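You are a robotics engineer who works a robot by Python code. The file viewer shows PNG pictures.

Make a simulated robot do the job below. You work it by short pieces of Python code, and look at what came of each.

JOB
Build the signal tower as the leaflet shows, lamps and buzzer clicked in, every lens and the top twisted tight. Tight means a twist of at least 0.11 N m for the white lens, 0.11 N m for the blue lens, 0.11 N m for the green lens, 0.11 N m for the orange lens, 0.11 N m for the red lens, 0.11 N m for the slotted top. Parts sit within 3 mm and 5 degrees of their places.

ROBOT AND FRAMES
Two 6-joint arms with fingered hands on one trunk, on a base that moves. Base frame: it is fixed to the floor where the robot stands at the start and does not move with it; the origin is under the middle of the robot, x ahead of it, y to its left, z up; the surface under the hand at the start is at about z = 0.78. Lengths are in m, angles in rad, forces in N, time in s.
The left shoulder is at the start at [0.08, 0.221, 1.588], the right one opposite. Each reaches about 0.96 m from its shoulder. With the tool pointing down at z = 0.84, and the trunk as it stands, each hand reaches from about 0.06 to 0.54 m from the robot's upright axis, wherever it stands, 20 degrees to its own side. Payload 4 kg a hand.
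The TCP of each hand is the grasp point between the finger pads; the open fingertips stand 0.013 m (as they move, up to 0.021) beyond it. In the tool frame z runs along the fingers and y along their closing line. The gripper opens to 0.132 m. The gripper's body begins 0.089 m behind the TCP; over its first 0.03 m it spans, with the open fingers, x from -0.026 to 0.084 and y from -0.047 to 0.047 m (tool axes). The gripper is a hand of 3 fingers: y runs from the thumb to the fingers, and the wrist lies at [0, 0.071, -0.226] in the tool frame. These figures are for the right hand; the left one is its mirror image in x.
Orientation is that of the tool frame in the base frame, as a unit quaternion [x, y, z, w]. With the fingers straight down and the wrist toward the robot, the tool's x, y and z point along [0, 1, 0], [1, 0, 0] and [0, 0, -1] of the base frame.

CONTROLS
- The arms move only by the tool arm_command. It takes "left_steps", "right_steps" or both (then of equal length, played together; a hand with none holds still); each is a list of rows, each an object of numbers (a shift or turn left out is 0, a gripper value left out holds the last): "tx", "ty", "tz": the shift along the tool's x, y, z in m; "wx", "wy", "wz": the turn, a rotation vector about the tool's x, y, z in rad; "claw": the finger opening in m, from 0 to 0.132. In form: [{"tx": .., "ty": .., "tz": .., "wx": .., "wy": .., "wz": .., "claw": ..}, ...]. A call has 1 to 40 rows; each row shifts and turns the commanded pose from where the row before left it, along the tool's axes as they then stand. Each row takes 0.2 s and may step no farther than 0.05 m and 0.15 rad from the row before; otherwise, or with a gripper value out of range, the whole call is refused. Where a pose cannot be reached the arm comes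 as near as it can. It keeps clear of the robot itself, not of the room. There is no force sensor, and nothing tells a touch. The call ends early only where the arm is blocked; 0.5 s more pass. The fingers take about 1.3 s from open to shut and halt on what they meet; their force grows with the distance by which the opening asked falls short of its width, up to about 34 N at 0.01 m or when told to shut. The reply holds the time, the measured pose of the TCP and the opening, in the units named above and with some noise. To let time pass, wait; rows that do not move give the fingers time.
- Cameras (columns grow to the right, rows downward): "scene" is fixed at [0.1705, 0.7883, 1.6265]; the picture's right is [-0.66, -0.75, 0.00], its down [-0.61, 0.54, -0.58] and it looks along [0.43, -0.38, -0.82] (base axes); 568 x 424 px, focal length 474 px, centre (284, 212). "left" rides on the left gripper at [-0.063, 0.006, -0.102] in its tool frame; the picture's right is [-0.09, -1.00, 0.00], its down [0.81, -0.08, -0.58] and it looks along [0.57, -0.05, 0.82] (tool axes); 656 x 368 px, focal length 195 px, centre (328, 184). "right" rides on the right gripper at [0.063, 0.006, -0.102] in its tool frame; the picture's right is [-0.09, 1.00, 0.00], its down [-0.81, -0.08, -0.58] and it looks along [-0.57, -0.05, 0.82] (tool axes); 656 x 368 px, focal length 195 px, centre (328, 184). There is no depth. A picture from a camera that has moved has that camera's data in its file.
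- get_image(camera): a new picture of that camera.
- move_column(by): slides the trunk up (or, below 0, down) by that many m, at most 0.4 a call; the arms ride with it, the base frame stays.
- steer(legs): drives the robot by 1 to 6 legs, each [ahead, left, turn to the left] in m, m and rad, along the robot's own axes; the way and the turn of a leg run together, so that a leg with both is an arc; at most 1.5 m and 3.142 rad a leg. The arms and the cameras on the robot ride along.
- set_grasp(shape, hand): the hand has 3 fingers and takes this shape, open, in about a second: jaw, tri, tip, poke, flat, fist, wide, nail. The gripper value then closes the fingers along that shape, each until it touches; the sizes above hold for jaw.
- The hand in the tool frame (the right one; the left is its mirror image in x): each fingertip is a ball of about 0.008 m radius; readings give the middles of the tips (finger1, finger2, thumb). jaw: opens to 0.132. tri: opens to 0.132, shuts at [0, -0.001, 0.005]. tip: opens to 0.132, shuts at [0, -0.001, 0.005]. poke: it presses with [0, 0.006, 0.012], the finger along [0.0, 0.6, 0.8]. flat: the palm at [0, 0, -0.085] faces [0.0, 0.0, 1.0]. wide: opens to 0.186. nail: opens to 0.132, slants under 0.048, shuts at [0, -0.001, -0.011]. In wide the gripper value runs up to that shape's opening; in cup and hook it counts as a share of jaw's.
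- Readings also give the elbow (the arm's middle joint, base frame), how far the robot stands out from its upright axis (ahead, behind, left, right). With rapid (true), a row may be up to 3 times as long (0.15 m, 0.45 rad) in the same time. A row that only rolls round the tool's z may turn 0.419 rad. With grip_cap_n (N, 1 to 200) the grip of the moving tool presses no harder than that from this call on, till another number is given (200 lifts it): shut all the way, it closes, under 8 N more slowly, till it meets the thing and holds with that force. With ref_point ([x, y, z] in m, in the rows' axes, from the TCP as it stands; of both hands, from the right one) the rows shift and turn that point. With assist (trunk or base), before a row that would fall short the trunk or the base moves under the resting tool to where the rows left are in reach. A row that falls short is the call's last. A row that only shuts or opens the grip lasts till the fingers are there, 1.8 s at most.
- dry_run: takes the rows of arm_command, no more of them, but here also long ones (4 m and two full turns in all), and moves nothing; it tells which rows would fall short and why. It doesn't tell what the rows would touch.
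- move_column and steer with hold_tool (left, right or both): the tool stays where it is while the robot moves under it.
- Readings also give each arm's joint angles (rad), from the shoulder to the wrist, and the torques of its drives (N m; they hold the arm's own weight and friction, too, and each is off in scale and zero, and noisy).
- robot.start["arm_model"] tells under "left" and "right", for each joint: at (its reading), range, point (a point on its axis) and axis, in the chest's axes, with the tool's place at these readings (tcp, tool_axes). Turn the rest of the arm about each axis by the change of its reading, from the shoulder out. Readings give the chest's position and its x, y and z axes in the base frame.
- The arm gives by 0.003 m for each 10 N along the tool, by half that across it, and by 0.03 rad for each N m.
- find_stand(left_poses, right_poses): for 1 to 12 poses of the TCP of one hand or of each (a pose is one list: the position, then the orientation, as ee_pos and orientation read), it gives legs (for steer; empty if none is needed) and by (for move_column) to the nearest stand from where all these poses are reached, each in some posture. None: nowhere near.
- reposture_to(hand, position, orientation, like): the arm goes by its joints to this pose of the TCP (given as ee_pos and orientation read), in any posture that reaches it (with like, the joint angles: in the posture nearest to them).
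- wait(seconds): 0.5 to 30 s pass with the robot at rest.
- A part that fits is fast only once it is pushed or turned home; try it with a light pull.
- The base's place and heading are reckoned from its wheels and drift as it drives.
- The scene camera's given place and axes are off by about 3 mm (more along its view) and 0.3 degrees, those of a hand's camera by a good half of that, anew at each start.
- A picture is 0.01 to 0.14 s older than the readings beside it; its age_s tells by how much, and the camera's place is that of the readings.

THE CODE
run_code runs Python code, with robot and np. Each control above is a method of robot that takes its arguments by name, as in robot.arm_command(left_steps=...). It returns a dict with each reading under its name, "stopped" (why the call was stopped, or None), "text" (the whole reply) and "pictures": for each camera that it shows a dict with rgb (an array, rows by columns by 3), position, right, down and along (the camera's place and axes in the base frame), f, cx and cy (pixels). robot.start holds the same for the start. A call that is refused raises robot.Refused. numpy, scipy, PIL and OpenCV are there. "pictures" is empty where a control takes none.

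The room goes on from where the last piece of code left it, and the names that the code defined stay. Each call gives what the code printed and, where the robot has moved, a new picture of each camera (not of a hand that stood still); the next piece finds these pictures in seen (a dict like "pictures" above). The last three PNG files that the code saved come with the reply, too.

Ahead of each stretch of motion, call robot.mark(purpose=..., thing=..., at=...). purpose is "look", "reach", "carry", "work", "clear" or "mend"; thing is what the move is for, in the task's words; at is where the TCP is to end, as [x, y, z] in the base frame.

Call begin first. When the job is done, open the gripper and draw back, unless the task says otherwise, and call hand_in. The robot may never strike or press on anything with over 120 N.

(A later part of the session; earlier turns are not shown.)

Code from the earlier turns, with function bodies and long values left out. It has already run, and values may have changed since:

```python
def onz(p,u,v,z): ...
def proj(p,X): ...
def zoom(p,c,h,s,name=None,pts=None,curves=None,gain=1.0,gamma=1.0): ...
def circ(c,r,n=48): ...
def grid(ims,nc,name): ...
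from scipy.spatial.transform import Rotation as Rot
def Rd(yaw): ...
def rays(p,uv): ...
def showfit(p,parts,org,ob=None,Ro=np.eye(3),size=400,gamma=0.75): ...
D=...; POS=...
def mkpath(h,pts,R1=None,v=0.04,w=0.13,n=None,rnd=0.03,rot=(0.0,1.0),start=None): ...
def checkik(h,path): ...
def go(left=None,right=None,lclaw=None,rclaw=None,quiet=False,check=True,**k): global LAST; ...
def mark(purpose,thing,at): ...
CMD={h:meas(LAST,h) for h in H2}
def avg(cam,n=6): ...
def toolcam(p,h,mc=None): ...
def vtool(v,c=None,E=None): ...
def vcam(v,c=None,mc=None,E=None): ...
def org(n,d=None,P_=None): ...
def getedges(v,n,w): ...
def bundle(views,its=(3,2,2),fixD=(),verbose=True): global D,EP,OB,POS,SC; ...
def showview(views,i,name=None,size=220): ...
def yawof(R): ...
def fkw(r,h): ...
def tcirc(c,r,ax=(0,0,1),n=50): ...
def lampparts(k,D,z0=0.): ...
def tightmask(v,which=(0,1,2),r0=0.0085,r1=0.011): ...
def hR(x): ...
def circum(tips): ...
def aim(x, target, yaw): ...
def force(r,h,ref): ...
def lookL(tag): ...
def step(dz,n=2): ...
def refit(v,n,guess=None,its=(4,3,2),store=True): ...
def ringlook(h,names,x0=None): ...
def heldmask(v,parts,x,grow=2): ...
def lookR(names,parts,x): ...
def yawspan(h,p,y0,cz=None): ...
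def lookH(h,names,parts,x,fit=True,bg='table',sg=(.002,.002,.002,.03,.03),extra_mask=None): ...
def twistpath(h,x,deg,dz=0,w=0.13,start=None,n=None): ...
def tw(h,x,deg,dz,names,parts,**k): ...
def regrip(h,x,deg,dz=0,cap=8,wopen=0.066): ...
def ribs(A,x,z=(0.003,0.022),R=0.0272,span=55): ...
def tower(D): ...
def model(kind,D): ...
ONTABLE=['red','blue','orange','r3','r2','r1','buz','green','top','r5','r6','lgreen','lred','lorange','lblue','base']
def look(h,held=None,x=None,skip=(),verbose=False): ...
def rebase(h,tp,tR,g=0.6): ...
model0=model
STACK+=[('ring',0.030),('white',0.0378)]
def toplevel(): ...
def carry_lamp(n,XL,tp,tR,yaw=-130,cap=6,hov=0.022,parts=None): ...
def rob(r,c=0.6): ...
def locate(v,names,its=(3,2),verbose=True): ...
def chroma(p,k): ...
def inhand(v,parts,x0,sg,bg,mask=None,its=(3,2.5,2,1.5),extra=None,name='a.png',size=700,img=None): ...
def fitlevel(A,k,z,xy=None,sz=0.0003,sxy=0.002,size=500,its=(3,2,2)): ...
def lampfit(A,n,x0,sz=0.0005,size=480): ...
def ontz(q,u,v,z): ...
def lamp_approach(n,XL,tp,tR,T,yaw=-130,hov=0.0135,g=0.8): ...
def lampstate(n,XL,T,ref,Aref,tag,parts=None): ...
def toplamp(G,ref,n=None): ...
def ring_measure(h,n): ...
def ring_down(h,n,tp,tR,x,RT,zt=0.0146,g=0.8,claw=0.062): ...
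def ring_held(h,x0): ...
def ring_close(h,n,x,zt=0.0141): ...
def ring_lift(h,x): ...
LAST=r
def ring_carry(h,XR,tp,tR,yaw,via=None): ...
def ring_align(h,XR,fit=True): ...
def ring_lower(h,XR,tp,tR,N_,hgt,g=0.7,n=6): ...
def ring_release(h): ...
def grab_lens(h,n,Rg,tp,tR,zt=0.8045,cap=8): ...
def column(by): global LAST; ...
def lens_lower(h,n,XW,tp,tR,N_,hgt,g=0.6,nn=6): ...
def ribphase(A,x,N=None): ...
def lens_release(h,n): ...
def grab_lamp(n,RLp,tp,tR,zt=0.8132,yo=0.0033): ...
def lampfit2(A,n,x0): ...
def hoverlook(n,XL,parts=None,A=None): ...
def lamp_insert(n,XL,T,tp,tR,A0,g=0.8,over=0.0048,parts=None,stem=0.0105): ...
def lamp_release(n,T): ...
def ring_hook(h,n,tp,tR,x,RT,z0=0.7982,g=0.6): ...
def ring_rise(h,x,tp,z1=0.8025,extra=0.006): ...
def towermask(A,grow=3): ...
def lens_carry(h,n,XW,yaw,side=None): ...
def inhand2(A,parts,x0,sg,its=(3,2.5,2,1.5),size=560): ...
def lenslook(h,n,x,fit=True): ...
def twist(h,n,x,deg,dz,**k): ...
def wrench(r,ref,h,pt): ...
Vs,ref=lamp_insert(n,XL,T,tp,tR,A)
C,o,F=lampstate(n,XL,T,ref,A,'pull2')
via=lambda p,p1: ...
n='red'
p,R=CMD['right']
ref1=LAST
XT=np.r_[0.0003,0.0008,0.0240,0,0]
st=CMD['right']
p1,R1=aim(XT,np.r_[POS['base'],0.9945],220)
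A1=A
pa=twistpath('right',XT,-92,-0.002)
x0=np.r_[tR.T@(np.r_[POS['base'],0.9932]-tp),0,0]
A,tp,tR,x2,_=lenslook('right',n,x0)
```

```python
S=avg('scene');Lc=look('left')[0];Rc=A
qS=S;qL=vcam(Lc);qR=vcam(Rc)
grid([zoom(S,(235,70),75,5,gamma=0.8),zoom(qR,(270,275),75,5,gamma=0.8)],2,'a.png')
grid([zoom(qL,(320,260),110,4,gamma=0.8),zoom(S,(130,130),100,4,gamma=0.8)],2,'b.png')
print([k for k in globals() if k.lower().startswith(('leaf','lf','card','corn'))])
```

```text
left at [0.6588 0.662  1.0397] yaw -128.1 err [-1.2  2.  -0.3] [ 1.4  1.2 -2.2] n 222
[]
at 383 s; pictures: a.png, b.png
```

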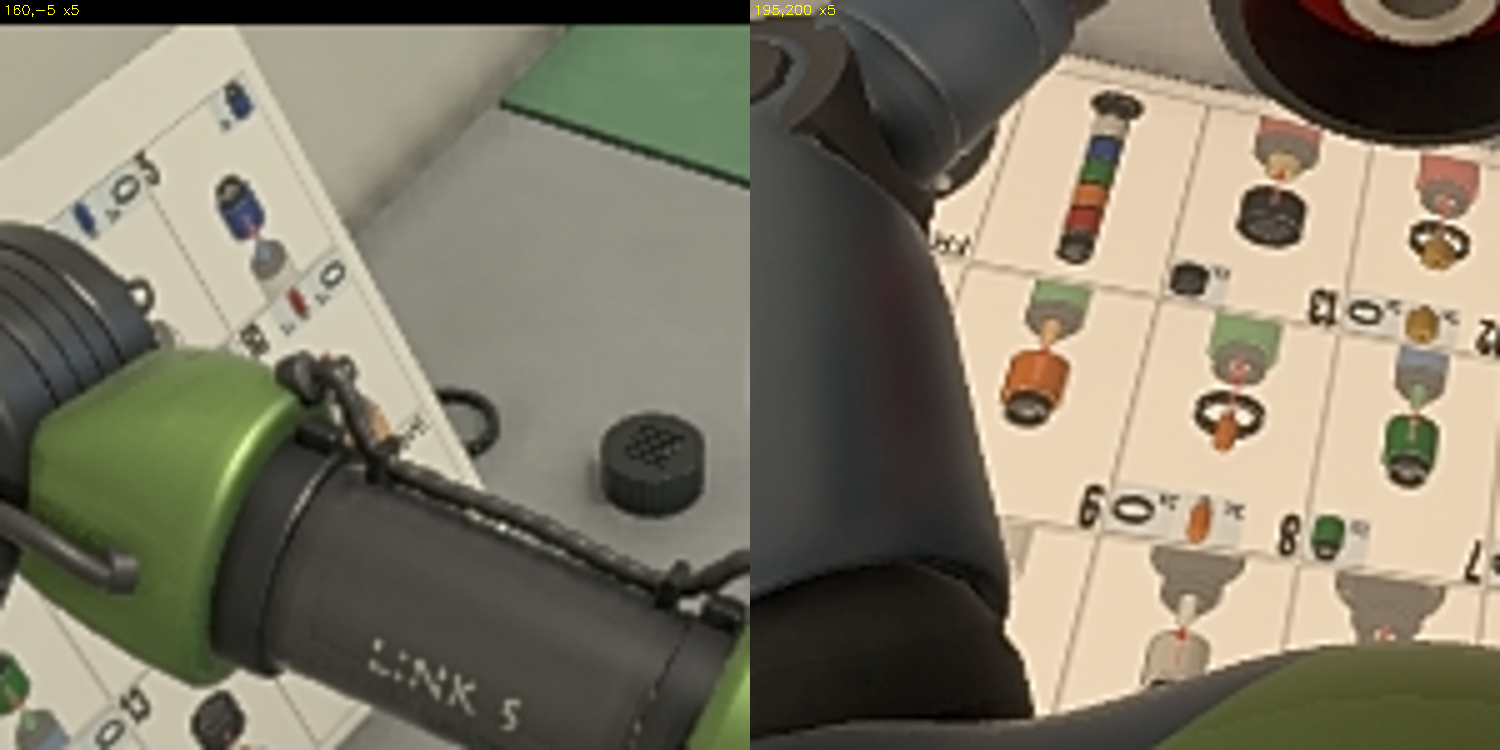

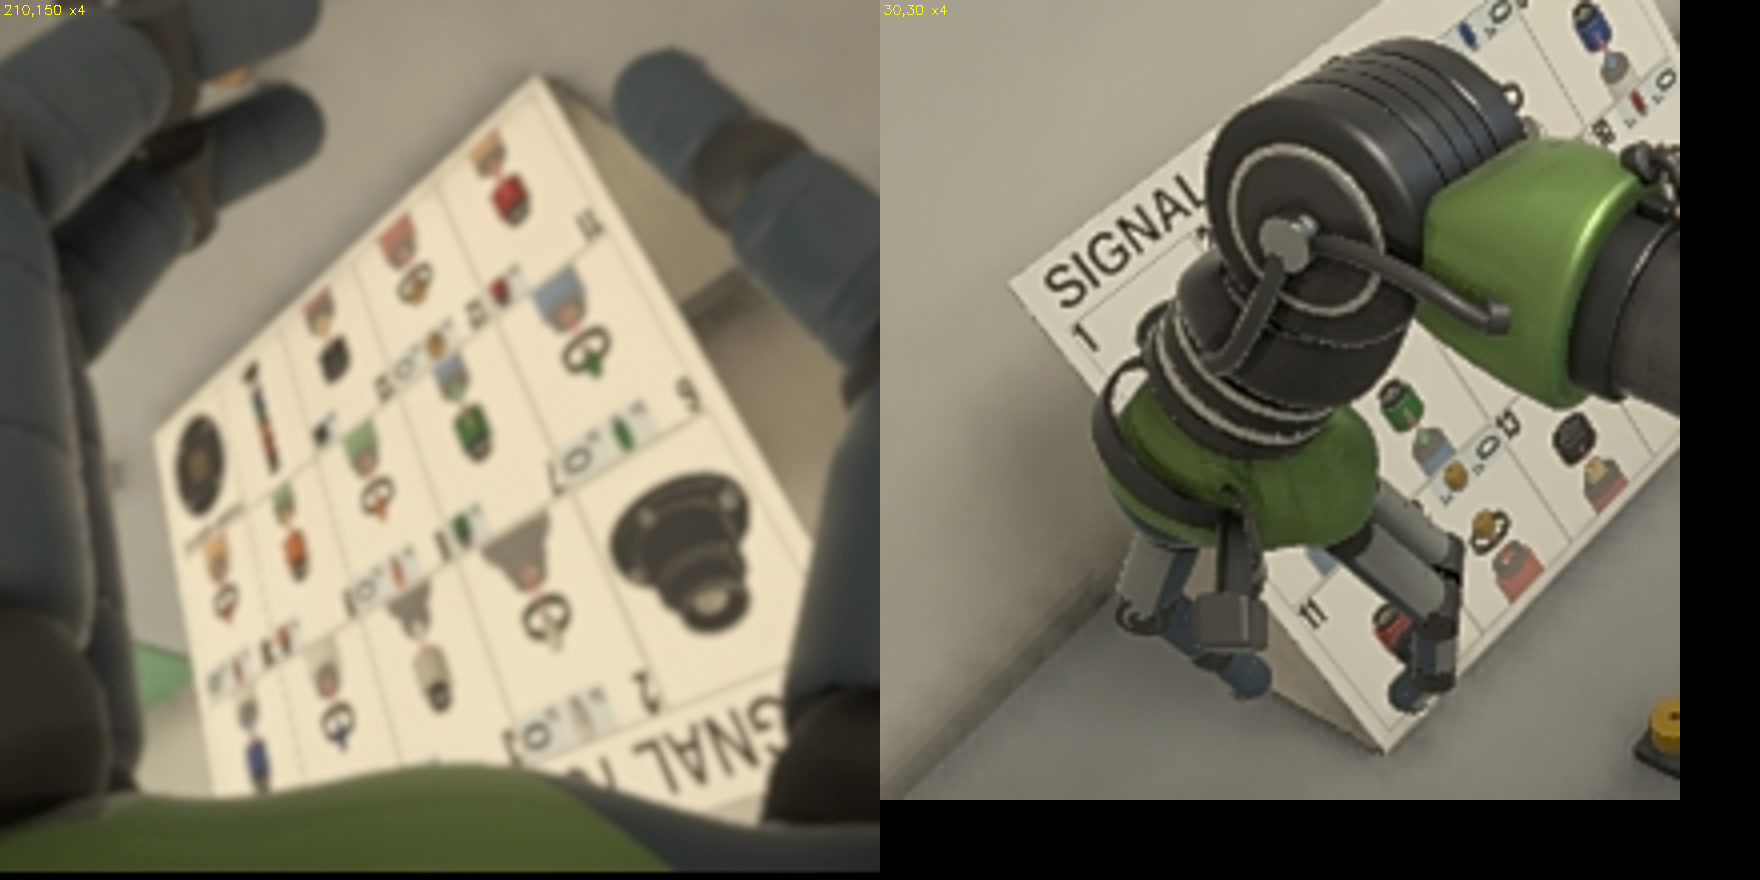

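```python
BL=(onz(S,156.5,218,0.781)+onz(qL,344.3,168.3,0.781))/2
BR=onz(qL,248.3,259,0.781);BR2=onz(S,264.5,107.5,0.781)
print(onz(S,156.5,218,0.781),onz(qL,344.3,168.3,0.781),BR,BR2)
BR=(BR+BR2)/2
e=(BR-BL)/np.linalg.norm(BR-BL)
o=np.array(S['position']);d=onz(S,62,101,0.781)-o
t=((BL-o)@e)/(d@e);TL=o+t*d;TR=TL+BR-BL
print('TL',TL,'TR',TR,proj(S,TR),'lean',np.degrees(np.arctan2(np.linalg.norm((TL-BL)[:2]),TL[2]-BL[2])))
u=(TL-BL)/np.linalg.norm(TL-BL);Lw=np.linalg.norm(BR-BL);Lh=np.linalg.norm(TL-BL)
def leafd(P):
    a=np.clip((P-BL)@e,0,Lw);b=np.clip((P-BL)@u,0,Lh);return np.linalg.norm(P-(BL+a*e+b*u))
print('ring lateral',(np.r_[POS['r6'],0.78]-BR)@e)
for yaw in (160,175,186):
    R=Rd(yaw);p=np.r_[POS['r6'],0.798]
    print(yaw,{k:round(leafd(p+R@np.array(v)),3) for k,v in dict(tip=[-.012,.041,.005],knuck=[-.02,.06,-.05],palm=[0,0,-.115],neck=[0,.035,-.17],wrist=[0,.071,-.226]).items()})
```

```text
[0.7900113  0.60708207 0.781     ] [0.80090048 0.61236638 0.781     ] [0.91941743 0.20208176 0.781     ] [0.89989281 0.20696922 0.781     ]
TL [0.93517259 0.6491013  1.0394828 ] TR [1.04937182 0.24390256 1.0394828 ] [205.27812841  -6.01646673] lean 29.31783563157194
ring lateral 0.06359312660231936
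160 {'tip': np.float64(0.065), 'knuck': np.float64(0.025), 'palm': np.float64(0.067), 'neck': np.float64(0.052), 'wrist': np.float64(0.085)}
175 {'tip': np.float64(0.064), 'knuck': np.float64(0.026), 'palm': np.float64(0.067), 'neck': np.float64(0.061), 'wrist': np.float64(0.098)}
186 {'tip': np.float64(0.065), 'knuck': np.float64(0.034), 'palm': np.float64(0.067), 'neck': np.float64(0.067), 'wrist': np.float64(0.106)}
at 383 s; pictures: none, as the robot has not moved
```

```python
mark('clear','red lens',CMD['right'][0]+[0,0,0.08])
A,tp,tR,x,a=lens_release('right','red');grid([a],1,'b.png')
STACK[-1]=('red',0.9932-D['zt'])
RT=Rd(184)@Rot.from_rotvec([np.radians(-0.7),0,0]).as_matrix()
hovR=np.r_[POS['r6'],0.82+0.335];p=CMD['right'][0]
RB=Rd(-150);hovL=np.r_[POS['buz'],0.845]-RB@[0,0.002,0]
mark('reach','buzzer',hovL)
pr=mkpath('right',[p+[0,0,0.09],hovR],RT,v=0.042,rnd=0.03,rot=(0,0.6))
N=len(pr);print([np.round(q_[0],3).tolist() for q_ in pr[:6]]);print(checkik('right',pr))
pl=[CMD['left']]*3+mkpath('left',[np.r_[hovL[:2]+[-0.005,0.02],0.99],hovL+[0,0,0.10]],RB,n=N-3,rnd=0.03)
print(checkik('left',pl))
print('wrist gap',[round(float(np.linalg.norm((a_[0]+a_[1]@[0,.071,-.226])-(b_[0]+b_[1]@[0,.071,-.226]))),2) for a_,b_ in zip(pl,pr)])
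k=N//2
go(left=pl,right=pr,rclaw=[None]*k+[0.066]*(N-k),quiet=True)
column(-0.10)
CURL='buz';n='buz'
A,tp,tR=look('left')
x=refit(A,n,store=False)
grid([showfit(vcam(A),model(n,D),org(n),None,size=480),zoom(vcam(A),(328,150),45,6,gamma=0.7)],2,'a.png')
```

```text
right at [0.5914 0.3058 1.0153] yaw 128.0 err [-0.1  0.  -1.2] [-3.4 -0.5  0.2] n 456
level red off [-0.1 -0.1] z 992.8 n 147 med 0.14
ring top 991.9
[[0.591, 0.306, 1.024], [0.591, 0.306, 1.036], [0.591, 0.306, 1.057], [0.593, 0.305, 1.087], [0.618, 0.297, 1.109], [0.656, 0.286, 1.114]]
right ok margin 0.06 j5 end [ 0.05  0.95  0.69 -0.17 -0.97 -2.87]
left ok margin 0.37 j6 end [-0.2   0.28  1.21 -0.32 -0.86 -2.62]
wrist gap [0.25, 0.26, 0.26, 0.27, 0.28, 0.28, 0.29, 0.3, 0.31, 0.33, 0.35, 0.37, 0.39, 0.41, 0.44, 0.46, 0.47, 0.48]
column [0.1698, 0.1595, 1.488] [-0.739, 0.101] None
left pos [0.6978 0.4943 0.8429] err mm [-1.4  1.8 -2.1] rot mrad [2.7 0.7 7.2] w 0.0469 tq [-1.04, 13.89, 0.04, 6.38, -0.25, 0.56, -0.02]
right pos [1.0226 0.1687 1.0544] err mm [-0.3 -1.7 -0.6] rot mrad [ 0.3  1.9 -4.8] w 0.0651 tq [1.0, 26.89, -0.18, 9.2, -0.2, 0.8, 0.15]
left at [0.6978 0.4949 0.8439] yaw -149.7 err [-1.5  2.5 -1.1] [2.9 0.9 5.9] n 183
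buz [0.6976 0.4913] moved mm [ 0.1 -0.2] 44 0.4
at 391 s; pictures: scene, right, left, b.png, a.png
```

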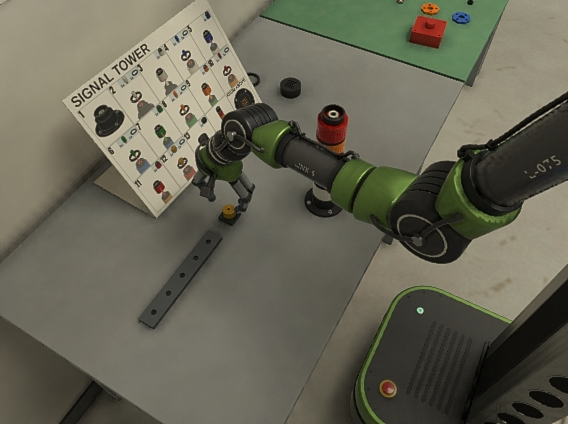

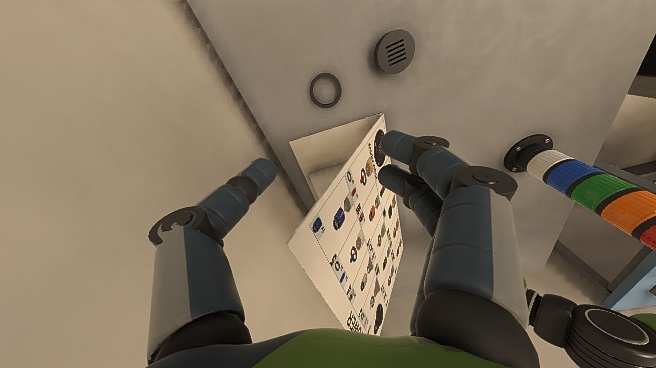

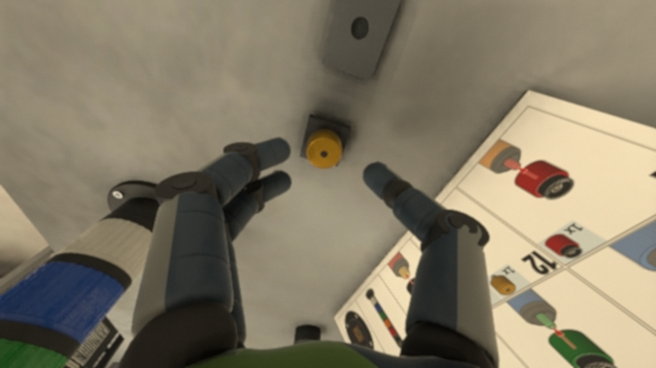

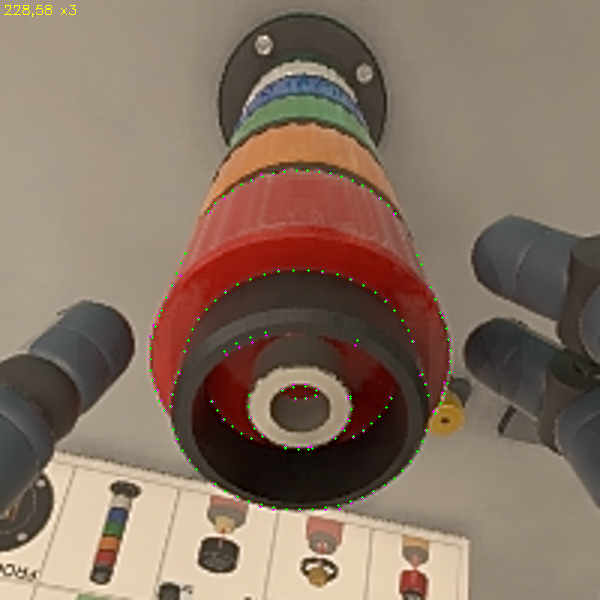

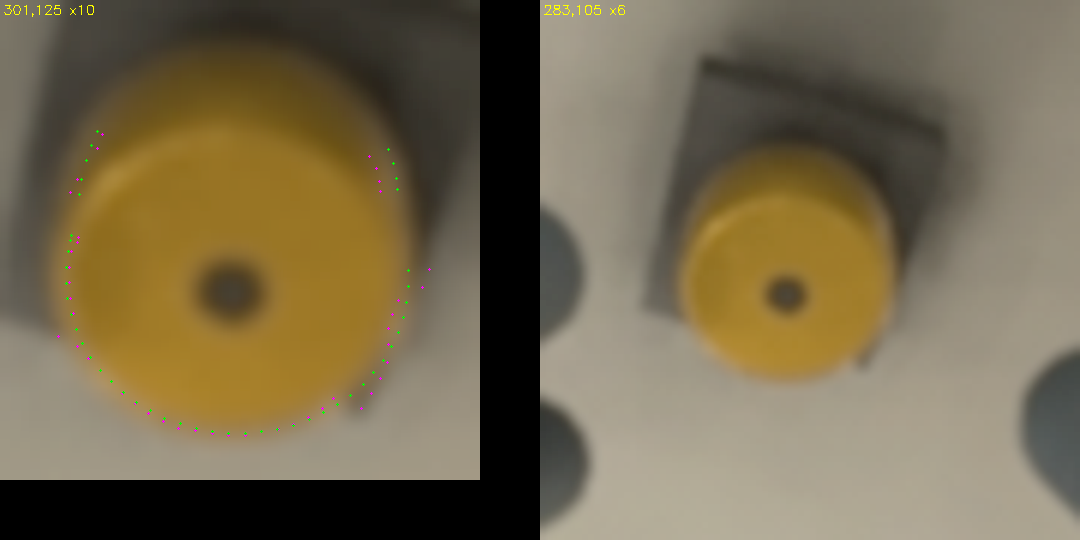

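```python
def darkdot(q,c,r=4):
    im=q['rgb'].astype(float);u0,v0=int(c[0])-r,int(c[1])-r
    w=im[v0:v0+2*r+1,u0:u0+2*r+1,0];w=np.clip(np.percentile(w,70)-w-15,0,None)
    vv,uu=np.mgrid[v0:v0+2*r+1,u0:u0+2*r+1];return np.array([(w*(uu+.5)).sum(),(w*(vv+.5)).sum()])/w.sum()
AB=A;qB=vcam(AB);dL=darkdot(qB,(324,154),6);dR=darkdot(qR,proj(qR,np.r_[POS['buz'],0.808]),3)
print(dL,dR,proj(qR,np.r_[POS['buz'],0.808]))
def tri2(obs):
    Am=np.zeros((3,3));b=np.zeros(3)
    for q,uv in obs:
        d=rays(q,np.array([uv]))[0];d=d/np.linalg.norm(d);M=np.eye(3)-np.outer(d,d);Am+=M;b+=M@np.array(q['position'])
    return np.linalg.solve(Am,b)
top=tri2([(qB,dL),(qR,dR)]);print('top',top,[onz(qB,*dL,z_).round(4) for z_ in (0.806,0.808,0.810)])
c=onz(qB,*dL,0.808)
S2=avg('scene')
grid([zoom(qB,(325,150),26,12,curves=[circ(c,0.0133),circ(c-[0,0,.0147],0.0133),circ(c,0.014)],gamma=0.7),zoom(qR,tuple(dR.astype(int)),13,24,curves=[circ(c,0.0133),circ(c-[0,0,.0147],0.0133)],gamma=0.7),zoom(S2,(229,213),13,24,curves=[circ(c,0.0133),circ(c-[0,0,.0147],0.0133)],gamma=0.7)],3,'a.png')
grid([zoom(qB,(510,280),45,7,gamma=1.2),zoom(qR,(330,250),30,10,gamma=1.2)],2,'b.png')
```

```text
[324.11595273 154.10610537] [374.14540338 198.53377111] [375.19422694 199.39776247]
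top [0.69808162 0.48976983 0.80567627] [array([0.6979, 0.4899, 0.806 ]), array([0.6974, 0.4907, 0.808 ]), array([0.6968, 0.4916, 0.81  ])]
at 391 s; pictures: a.png, b.png
```

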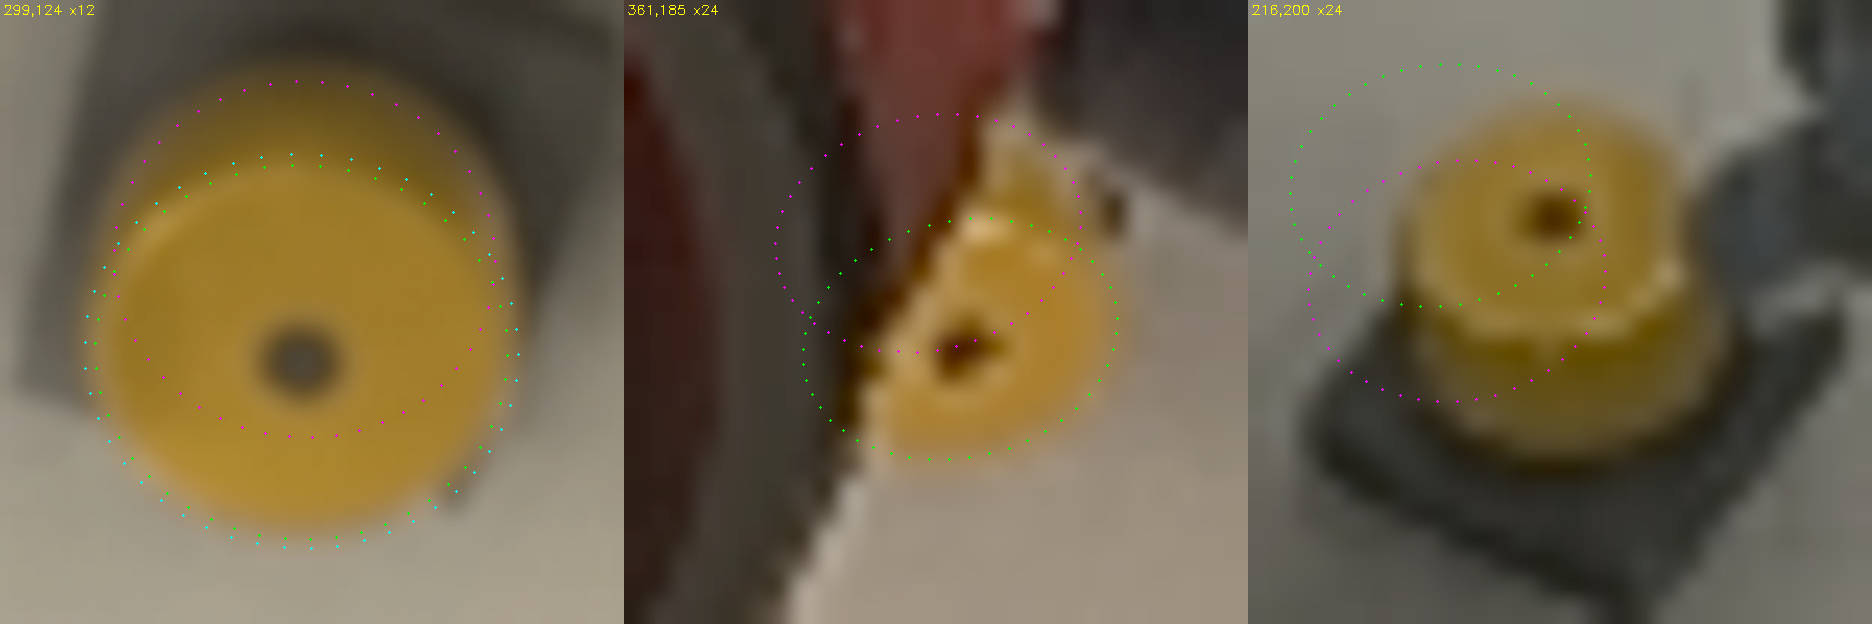

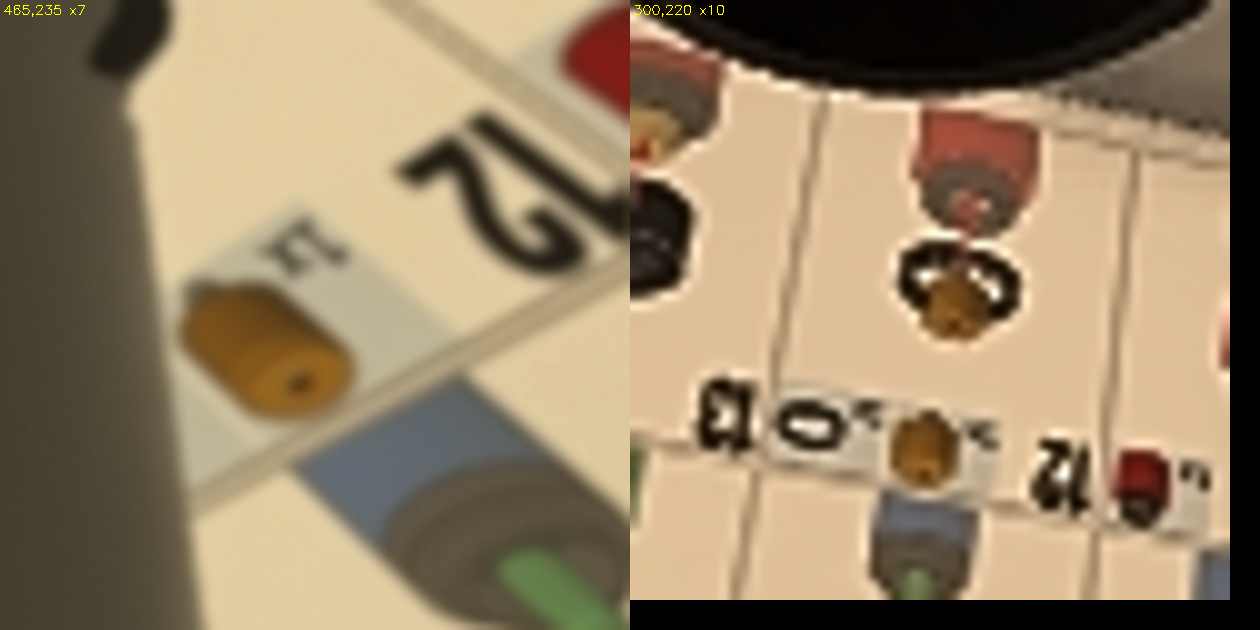

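```python
qs=[qB,vcam(Vs[0]),vcam(A1),vcam(C)]
ds=[dL]+[darkdot(q,proj(q,np.r_[POS['buz'],0.808]),3) for q in qs[1:]]
top=tri2(list(zip(qs,ds)));print(top,[ (proj(q,top)-d).round(2) for q,d in zip(qs,ds)])
def showb(c,R,Rt,H,ch):
    return grid([zoom(q,tuple(proj(q,c-[0,0,.008]).astype(int)),hh,s,curves=[circ(c,Rt),circ(c-[0,0,ch],R),circ(c-[0,0,H],R)],gamma=0.7) for q,hh,s in zip(qs[:3],(28,24,18),(11,13,17))],3,'a.png')
_=showb(top,0.014,0.0125,0.017,0.0015)
```

```text
[0.69724048 0.49091852 0.80876988] [array([-0.04,  0.18]), array([-0.28, -0.13]), array([-0.52,  0.  ]), array([-0.22, -0.27])]
at 391 s; pictures: a.png
```

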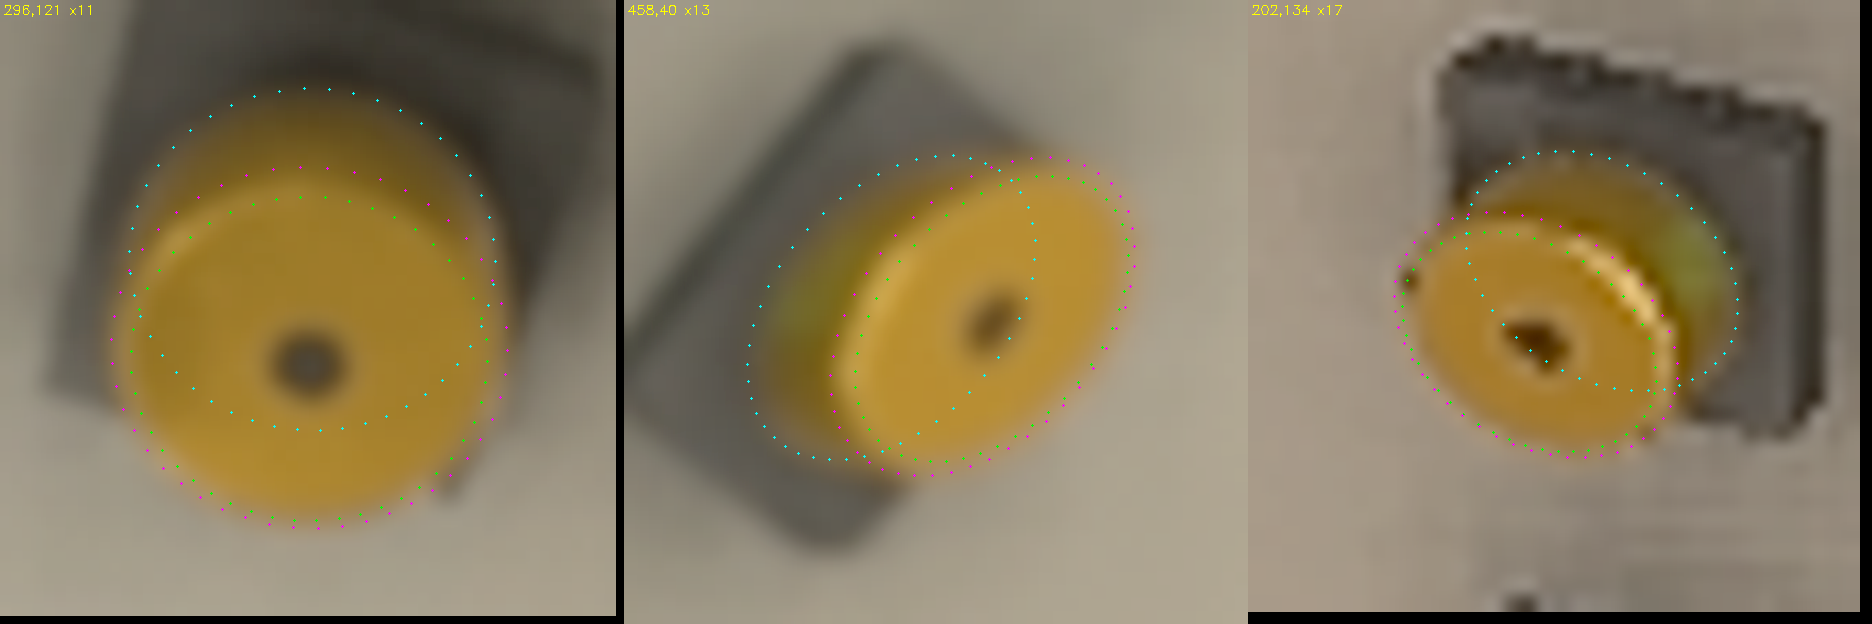

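```python
D['Rz']=0.014;D['Hz']=0.016;D['Hkz']=0.0128;POS['buz']=np.array([0.6973,0.4909])
BP=[(0,0.014,0,0.0152,'gold'),(0,0.0132,0.0152,0.016,'gold')]
zt=0.8098
mark('reach','buzzer',np.r_[POS['buz'],zt])
A,tp,tR=look('left')
rebase('left',tp,tR,0.5)
tgt=np.r_[POS['buz'],zt]-RB@[0,0.0016,0]
pa=mkpath('left',[tgt+[0,0,0.012],tgt],RB,v=0.011,rnd=0.006)
r=go(left=pa+[pa[-1]]*2,lclaw=[None]*(len(pa)-2)+[0.038]*3+[0.0],grip_cap_n=3,quiet=True)
ONTABLE.remove('buz')
x0=np.r_[0,0.0016,zt-D['zt']-D['Hkz'],0,0]
A,tp,tR=look('left',BP,x0);print(r['left_fingertips'],circum(r['left_fingertips']),r['left_width'])
b=tR.T@(org('buz')+[0,0,D['Hkz']]-tp);print('holder in tool',(b*1e3).round(1));x0[:3]=b
def buzshow(A,x,s=9):
    q=toolcam(A['p'],'left');ax=hR(x)[:,2];tpc=x[:3]+ax*0.016
    d=darkdot(q,proj(q,tpc),7);dt=ontz(q,d[0],d[1],tpc[2]);print('dot px',d.round(2),'dot in tool',(dt*1e3).round(1),'model top',(tpc*1e3).round(1))
    return d,dt,zoom(q,(325,165),36,s,curves=[tcirc(tpc,.0128,ax,36),tcirc(x[:3]+ax*.0145,.014,ax,36),tcirc(x[:3],.014,ax,36)],gamma=0.7)
d,dt,a=buzshow(A,x0);grid([a],1,'a.png')
```

```text
left at [0.6973 0.4936 0.8437] yaw -149.7 err [-1.9  1.1 -1.3] [3.4 0.5 5.3] n 181
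left at [0.6989 0.4919 0.8102] yaw -150.2 err [0.3 0.2 0.4] [ 1.8  1.8 -4.3] n 124
[[-0.0116, 0.0198, 0.0044], [0.0123, 0.0182, 0.0049], [0.0001, -0.0197, 0.0038]] (array([-0.00082088,  0.00151002]), np.float64(0.021230000087572844)) 0.0218
holder in tool [ 0.1  1.9 17.7]
dot px [323.86 174.76] dot in tool [0.8 2.3 1.7] model top [0.1 1.9 1.7]
at 394 s; pictures: scene, left, a.png
```

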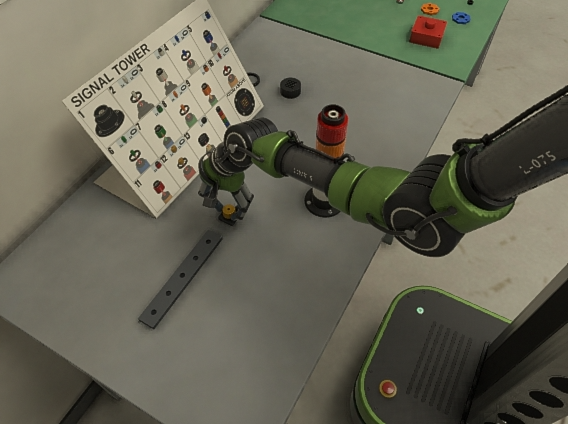

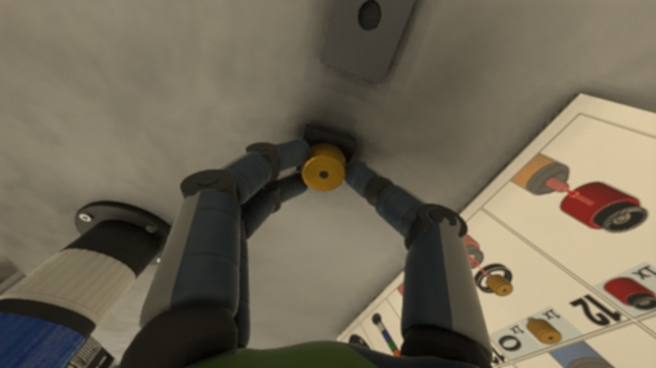

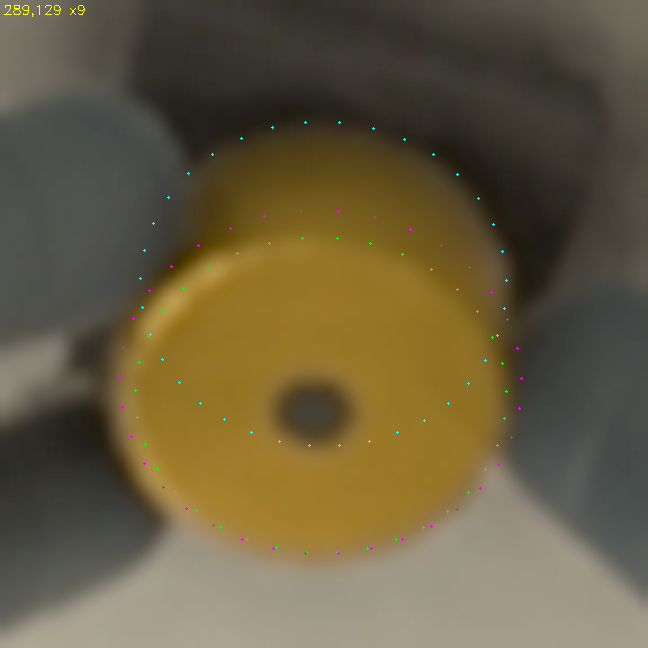

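```python
XB=np.array([0.0001,0.0020,0.0172,0,0])
def buzlook(XB):
    k,z=toplevel();A,tp,tR=look('left',BP,XB);print(LAST['left_fingertips'],circum(LAST['left_fingertips']),LAST['left_width'])
    xl,b=fitlevel(A,k,z,sz=0.0001,size=480);T=np.r_[xl[:2],xl[2]+D['Hl']+D['Hs']]
    d,dt,a=buzshow(A,XB)
    print('buzzer bottom off socket',((tp+tR@XB[:3]-T)*1e3).round(1),(tR@hR(XB))[:,2].round(3))
    grid([a,b],2,'a.png');return A,tp,tR,T,d
k,z=toplevel();zs=D['zt']+z+D['Hl']+D['Hs']
mark('carry','buzzer',np.r_[POS['base'],zs+0.0172])
rebase('left',tp,tR,0.6);p=CMD['left'][0]
p1,R1=aim(XB,np.r_[POS['base'],zs+0.02],-150)
go(left=mkpath('left',[p+[0,0,0.022]],v=0.008),quiet=True)
p=CMD['left'][0];zc=p1[2]+0.018;mid=p*0.8+p1*0.2
pa=mkpath('left',[np.r_[mid[:2],zc],np.r_[p1[:2],zc],p1],R1,v=0.04,rnd=0.045)
print([np.round(q_[0],3).tolist() for q_ in pa])
go(left=pa,lclaw=0.0,grip_cap_n=6,quiet=True)
A,tp,tR,T,d=buzlook(XB)
```

```text
[[0.698, 0.491, 0.839], [0.697, 0.489, 0.854], [0.695, 0.485, 0.878], [0.692, 0.481, 0.912], [0.689, 0.475, 0.95], [0.686, 0.47, 0.989], [0.683, 0.464, 1.027], [0.679, 0.458, 1.065], [0.666, 0.434, 1.091], [0.646, 0.401, 1.094], [0.627, 0.367, 1.094], [0.61, 0.338, 1.094], [0.597, 0.316, 1.092], [0.592, 0.307, 1.084], [0.592, 0.307, 1.076]]
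left at [0.5931 0.3078 1.0748] yaw -150.2 err [ 0.7  0.5 -1.5] [ 2.2  3.9 -2.8] n 228
[[-0.0114, 0.0182, 0.0057], [0.0123, 0.0182, 0.0049], [0.0009, -0.0182, 0.0037]] (array([0.00045  , 0.0019261]), np.float64(0.020131129053702238)) 0.0216
level red off [ 0.1 -0.4] z 993.2 n 55 med 0.15
dot px [323.98 175.06] dot in tool [0.7 2.3 1.2] model top [0.1 2.  1.2]
buzzer bottom off socket [ 0.6  0.9 18.5] [ 0.004 -0.002  1.   ]
at 398 s; pictures: scene, left, a.png
```

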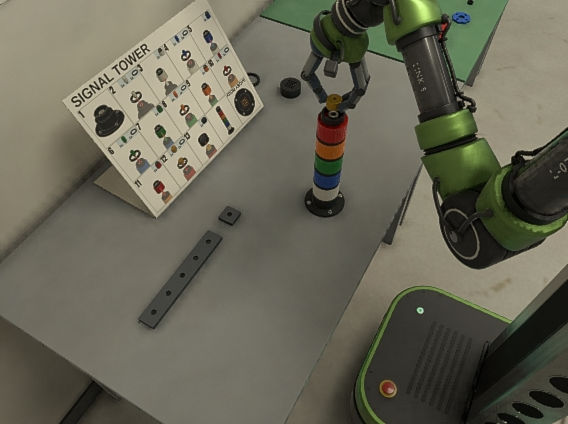

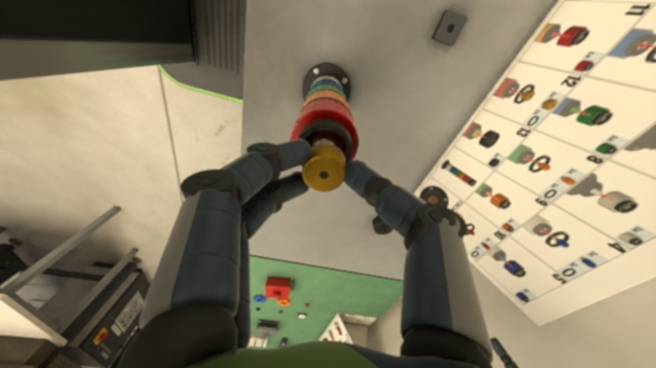

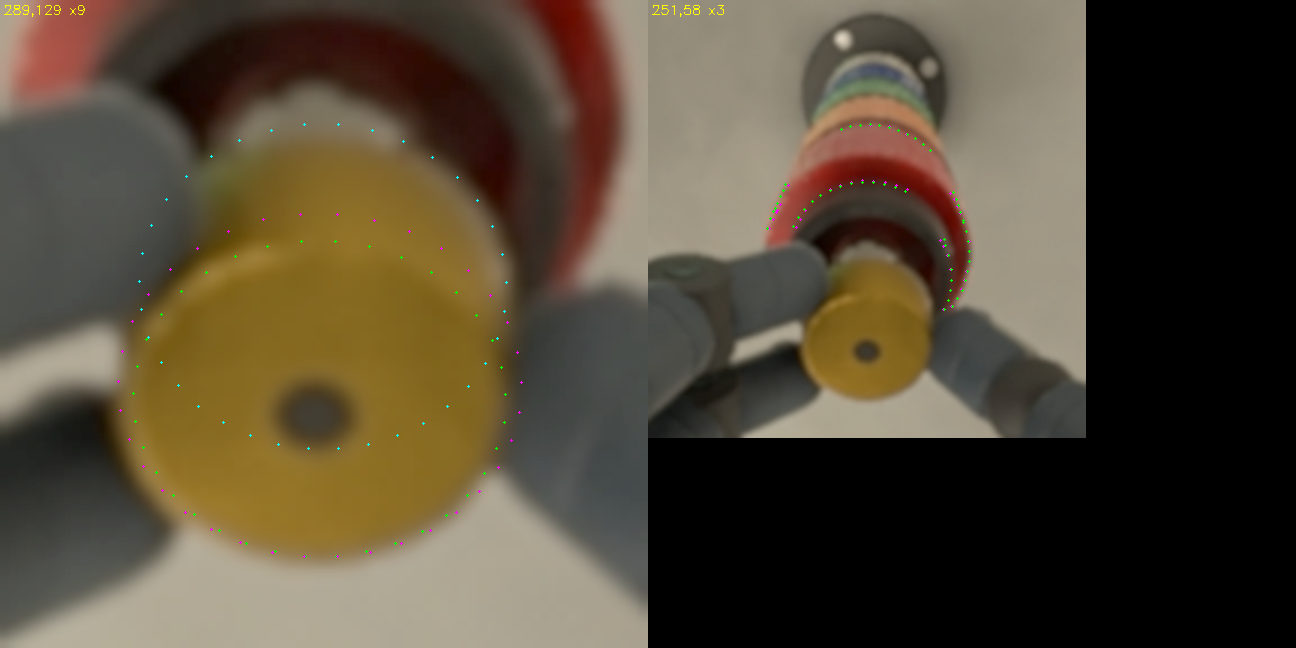

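```python
XB=np.array([0.0005,0.0021,0.0172,0,0])
rebase('left',tp,tR,0.7)
p1,R1=aim(XB,T+[0,0,0.0125],-150)
go(left=mkpath('left',[p1],R1,n=4),quiet=True)
A,tp,tR,T,d0=buzlook(XB);A0=A;ref=LAST
```

```text
left at [0.5924 0.3071 1.0676] yaw -149.7 err [ 0.1 -0.2 -1.2] [-3.6 -1.9  5.6] n 234
[[-0.0114, 0.0182, 0.0057], [0.0123, 0.0182, 0.0049], [0.0009, -0.0182, 0.0037]] (array([0.00045  , 0.0019261]), np.float64(0.020131129053702238)) 0.0216
level red off [ 0.1 -0.3] z 993.2 n 52 med 0.2
dot px [323.98 175.05] dot in tool [0.7 2.3 1.2] model top [0.5 2.1 1.2]
buzzer bottom off socket [ 0.2 -0.4 11.3] [-0.002  0.004  1.   ]
at 400 s; pictures: scene, left, a.png
```

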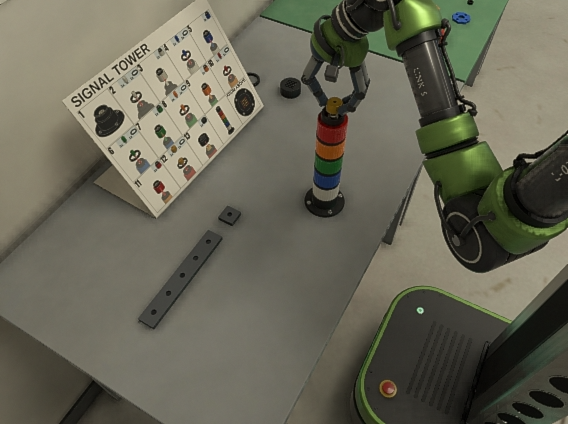

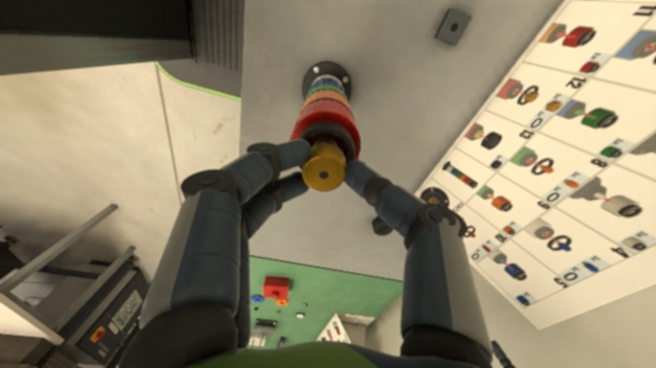

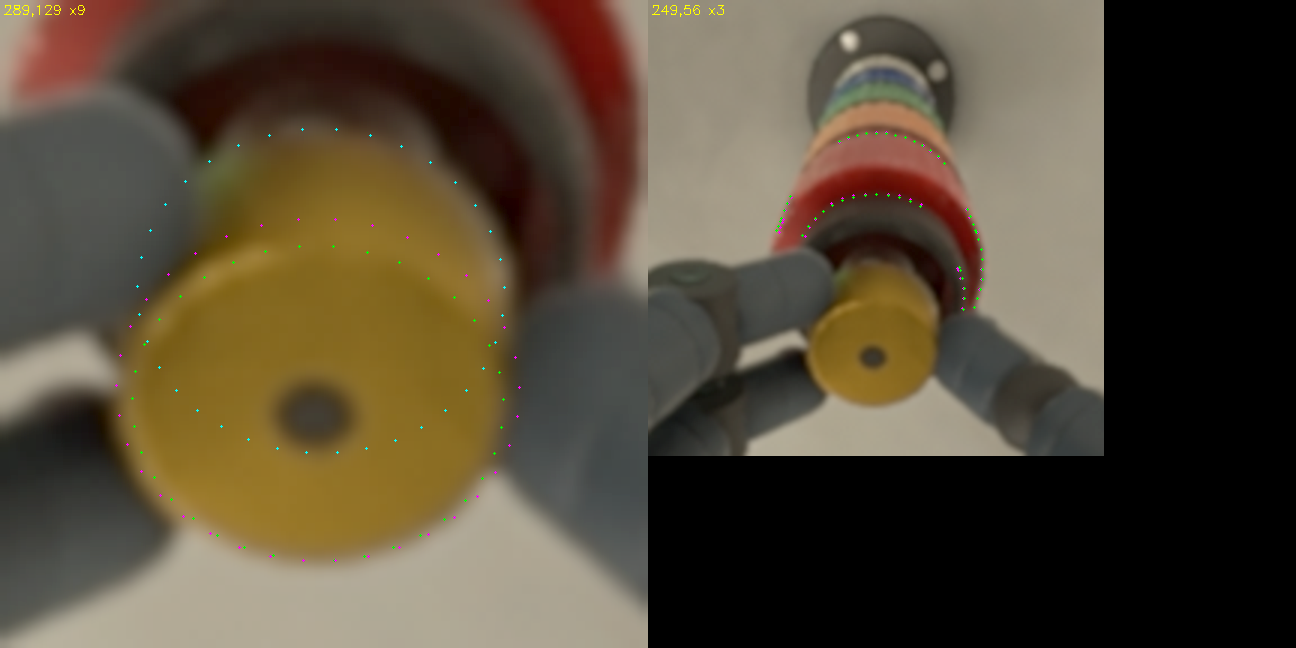

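```python
XB=np.array([0.0005,0.0016,0.0172,np.radians(2),0])
def buzstate(tag):
    A,tp,tR=look('left',BP,XB);d,dt,a=buzshow(A,XB,6);sh=d-d0
    off=(tp+tR@XB[:3]-T)*1e3+[0,0,sh[1]/0.93];F=force(LAST,'left',ref)[1]
    print(tag,'bottom off',off.round(1),'shift',sh.round(2),'F',F,LAST['left_fingertips'],LAST['left_width']);return A,tp,tR,off,F,a
q=toolcam(A['p'],'left');print('px per mm',proj(q,np.array([.0005,.002,0.0002]))-proj(q,np.array([.0005,.002,0.0012])))
off=tp+tR@XB[:3]-T;p,R=CMD['left'];dd=np.r_[-off[:2]*0.8,0];print(off*1e3)
mark('work','buzzer',p+dd-[0,0,off[2]])
pa=[(p+dd*0.6,R),(p+dd-[0,0,0.0005],R)];pa+=mkpath('left',[p+dd-[0,0,off[2]-0.004]],n=4,start=pa[-1])
go(left=pa,quiet=True)
A,tp,tR,o,F,a1=buzstate('in');grid([a1],1,'a.png')
```

```text
px per mm [-0.02212633  0.86796393]
[ 0.58744599 -0.1141846  11.32825196]
left at [0.5916 0.3076 1.0607] yaw -149.7 err [-0.3  0.2 -0.7] [-3.3 -2.   6. ] n 235
dot px [324.22 175.13] dot in tool [0.7 2.1 1.2] model top [0.5 2.2 1.2]
in bottom off [-0.3  0.4  4.5] shift [0.24 0.08] F -1.7 [[-0.0114, 0.0182, 0.0057], [0.0123, 0.0186, 0.0046], [0.0009, -0.0182, 0.0037]] 0.0217
at 401 s; pictures: scene, left, a.png
```

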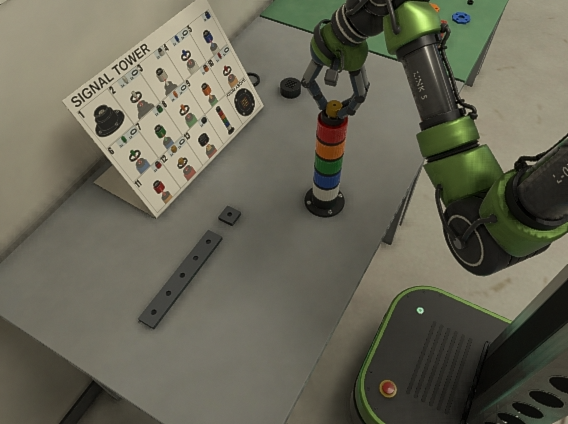

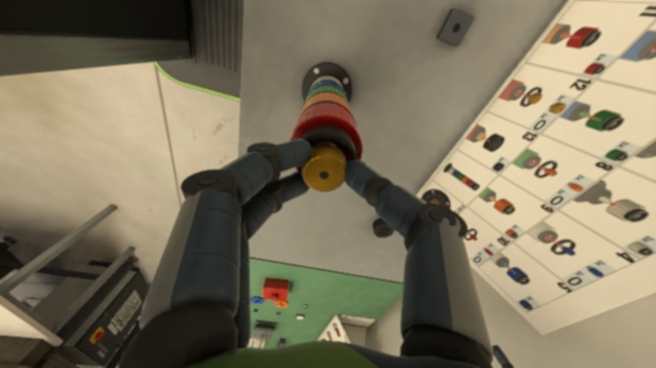

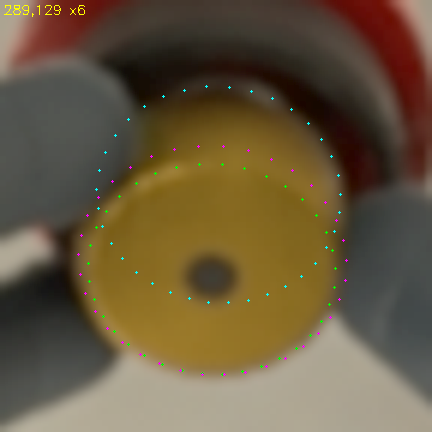

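```python
h=(tp+tR@XB[:3]-T)[2];p,R=CMD['left'];e0=tp[2]-p[2]
go(left=mkpath('left',[p-[0,0,h+0.0048]],n=5),quiet=True)
A,tp,tR,o,F,a2=buzstate('pressed');grid([a1,a2],2,'a.png')
```

```text
left at [0.5911 0.3071 1.0581] yaw -149.7 err [-0.8 -0.3  5.9] [-6.4 -4.2  4.7] n 246
dot px [325.59 175.67] dot in tool [1.  1.2 1.2] model top [0.5 2.2 1.2]
pressed bottom off [-0.7 -0.2  2.5] shift [1.61 0.63] F -13.8 [[-0.0119, 0.0179, 0.0041], [0.0119, 0.0178, 0.0041], [0.0003, -0.0186, 0.0041]] 0.0231
at 403 s; pictures: scene, a.png
```

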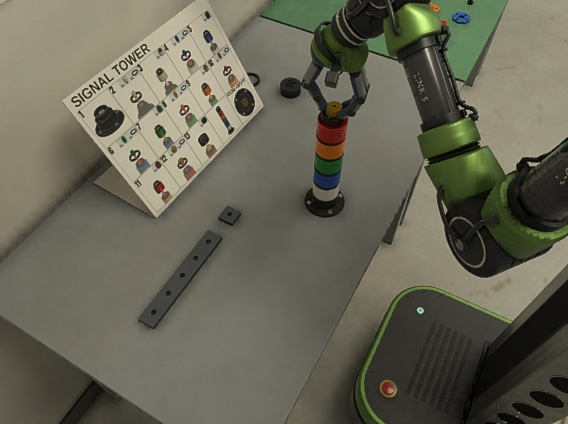

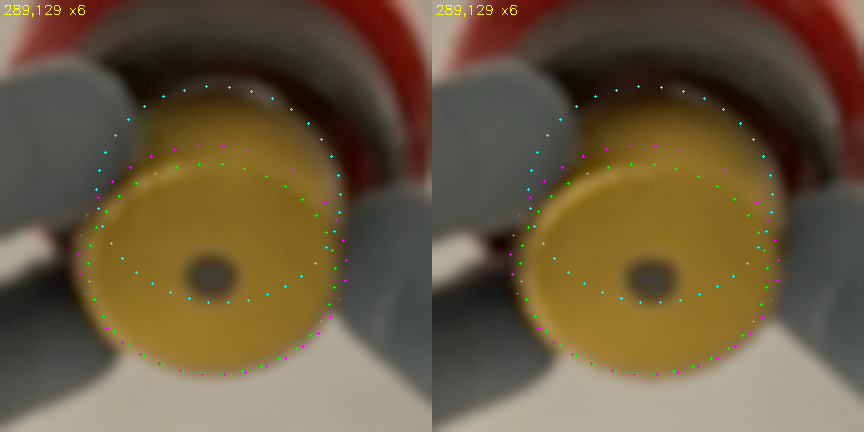

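```python
def dotz(A,zg=1.056,h='left'):
    q=vcam(A);d=darkdot(q,proj(q,np.r_[T[:2],zg]),7);dv=rays(q,np.array([d]))[0];o=np.array(q['position'])
    t=((T[:2]-o[:2])@dv[:2])/(dv[:2]@dv[:2]);P=o+t*dv;return ((P-T)*1e3).round(1)
print('dot over socket top',dotz(A),'T',T)
for v in Vs[1:]+[C]:
    print('lamp views tcp-neck',(vtool(v)[0][2]-(0.9492+D['Hl']+D['Hn']))*1e3)
print('now tcp-neck',(tp[2]-(0.9932+D['Hl']+D['Hn']))*1e3)
```

```text
dot over socket top [-0.3 -0.2 18.1] T [0.59075937 0.3059189  1.03907343]
lamp views tcp-neck 15.134233652075668
lamp views tcp-neck 15.524728890639716
lamp views tcp-neck 16.14307182017094
now tcp-neck 16.144056467570998
at 403 s; pictures: none, as the robot has not moved
```

```python
zp=tp[2];p,R=CMD['left']
go(left=mkpath('left',[np.r_[p[:2],zp+0.0028-e0]],n=4),quiet=True)
A,tp,tR,o,F,a3=buzstate('pull');print('dot',dotz(A),'free err',e0*1e3);grid([a1,a2,a3],3,'a.png')
```

```text
left at [0.5911 0.3072 1.0608] yaw -149.7 err [-0.7 -0.2 -0.8] [-3.4 -2.4  4.8] n 228
dot px [324.24 174.98] dot in tool [0.6 2.1 1.2] model top [0.5 2.2 1.2]
pull bottom off [-0.7  0.   4.4] shift [ 0.26 -0.06] F -0.7 [[-0.0124, 0.0183, 0.0046], [0.0115, 0.0184, 0.0063], [0.0003, -0.0186, 0.0041]] 0.0214
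dot [-0.9 -0.6 19.9] free err -0.7422141257149573
at 404 s; pictures: scene, a.png
```

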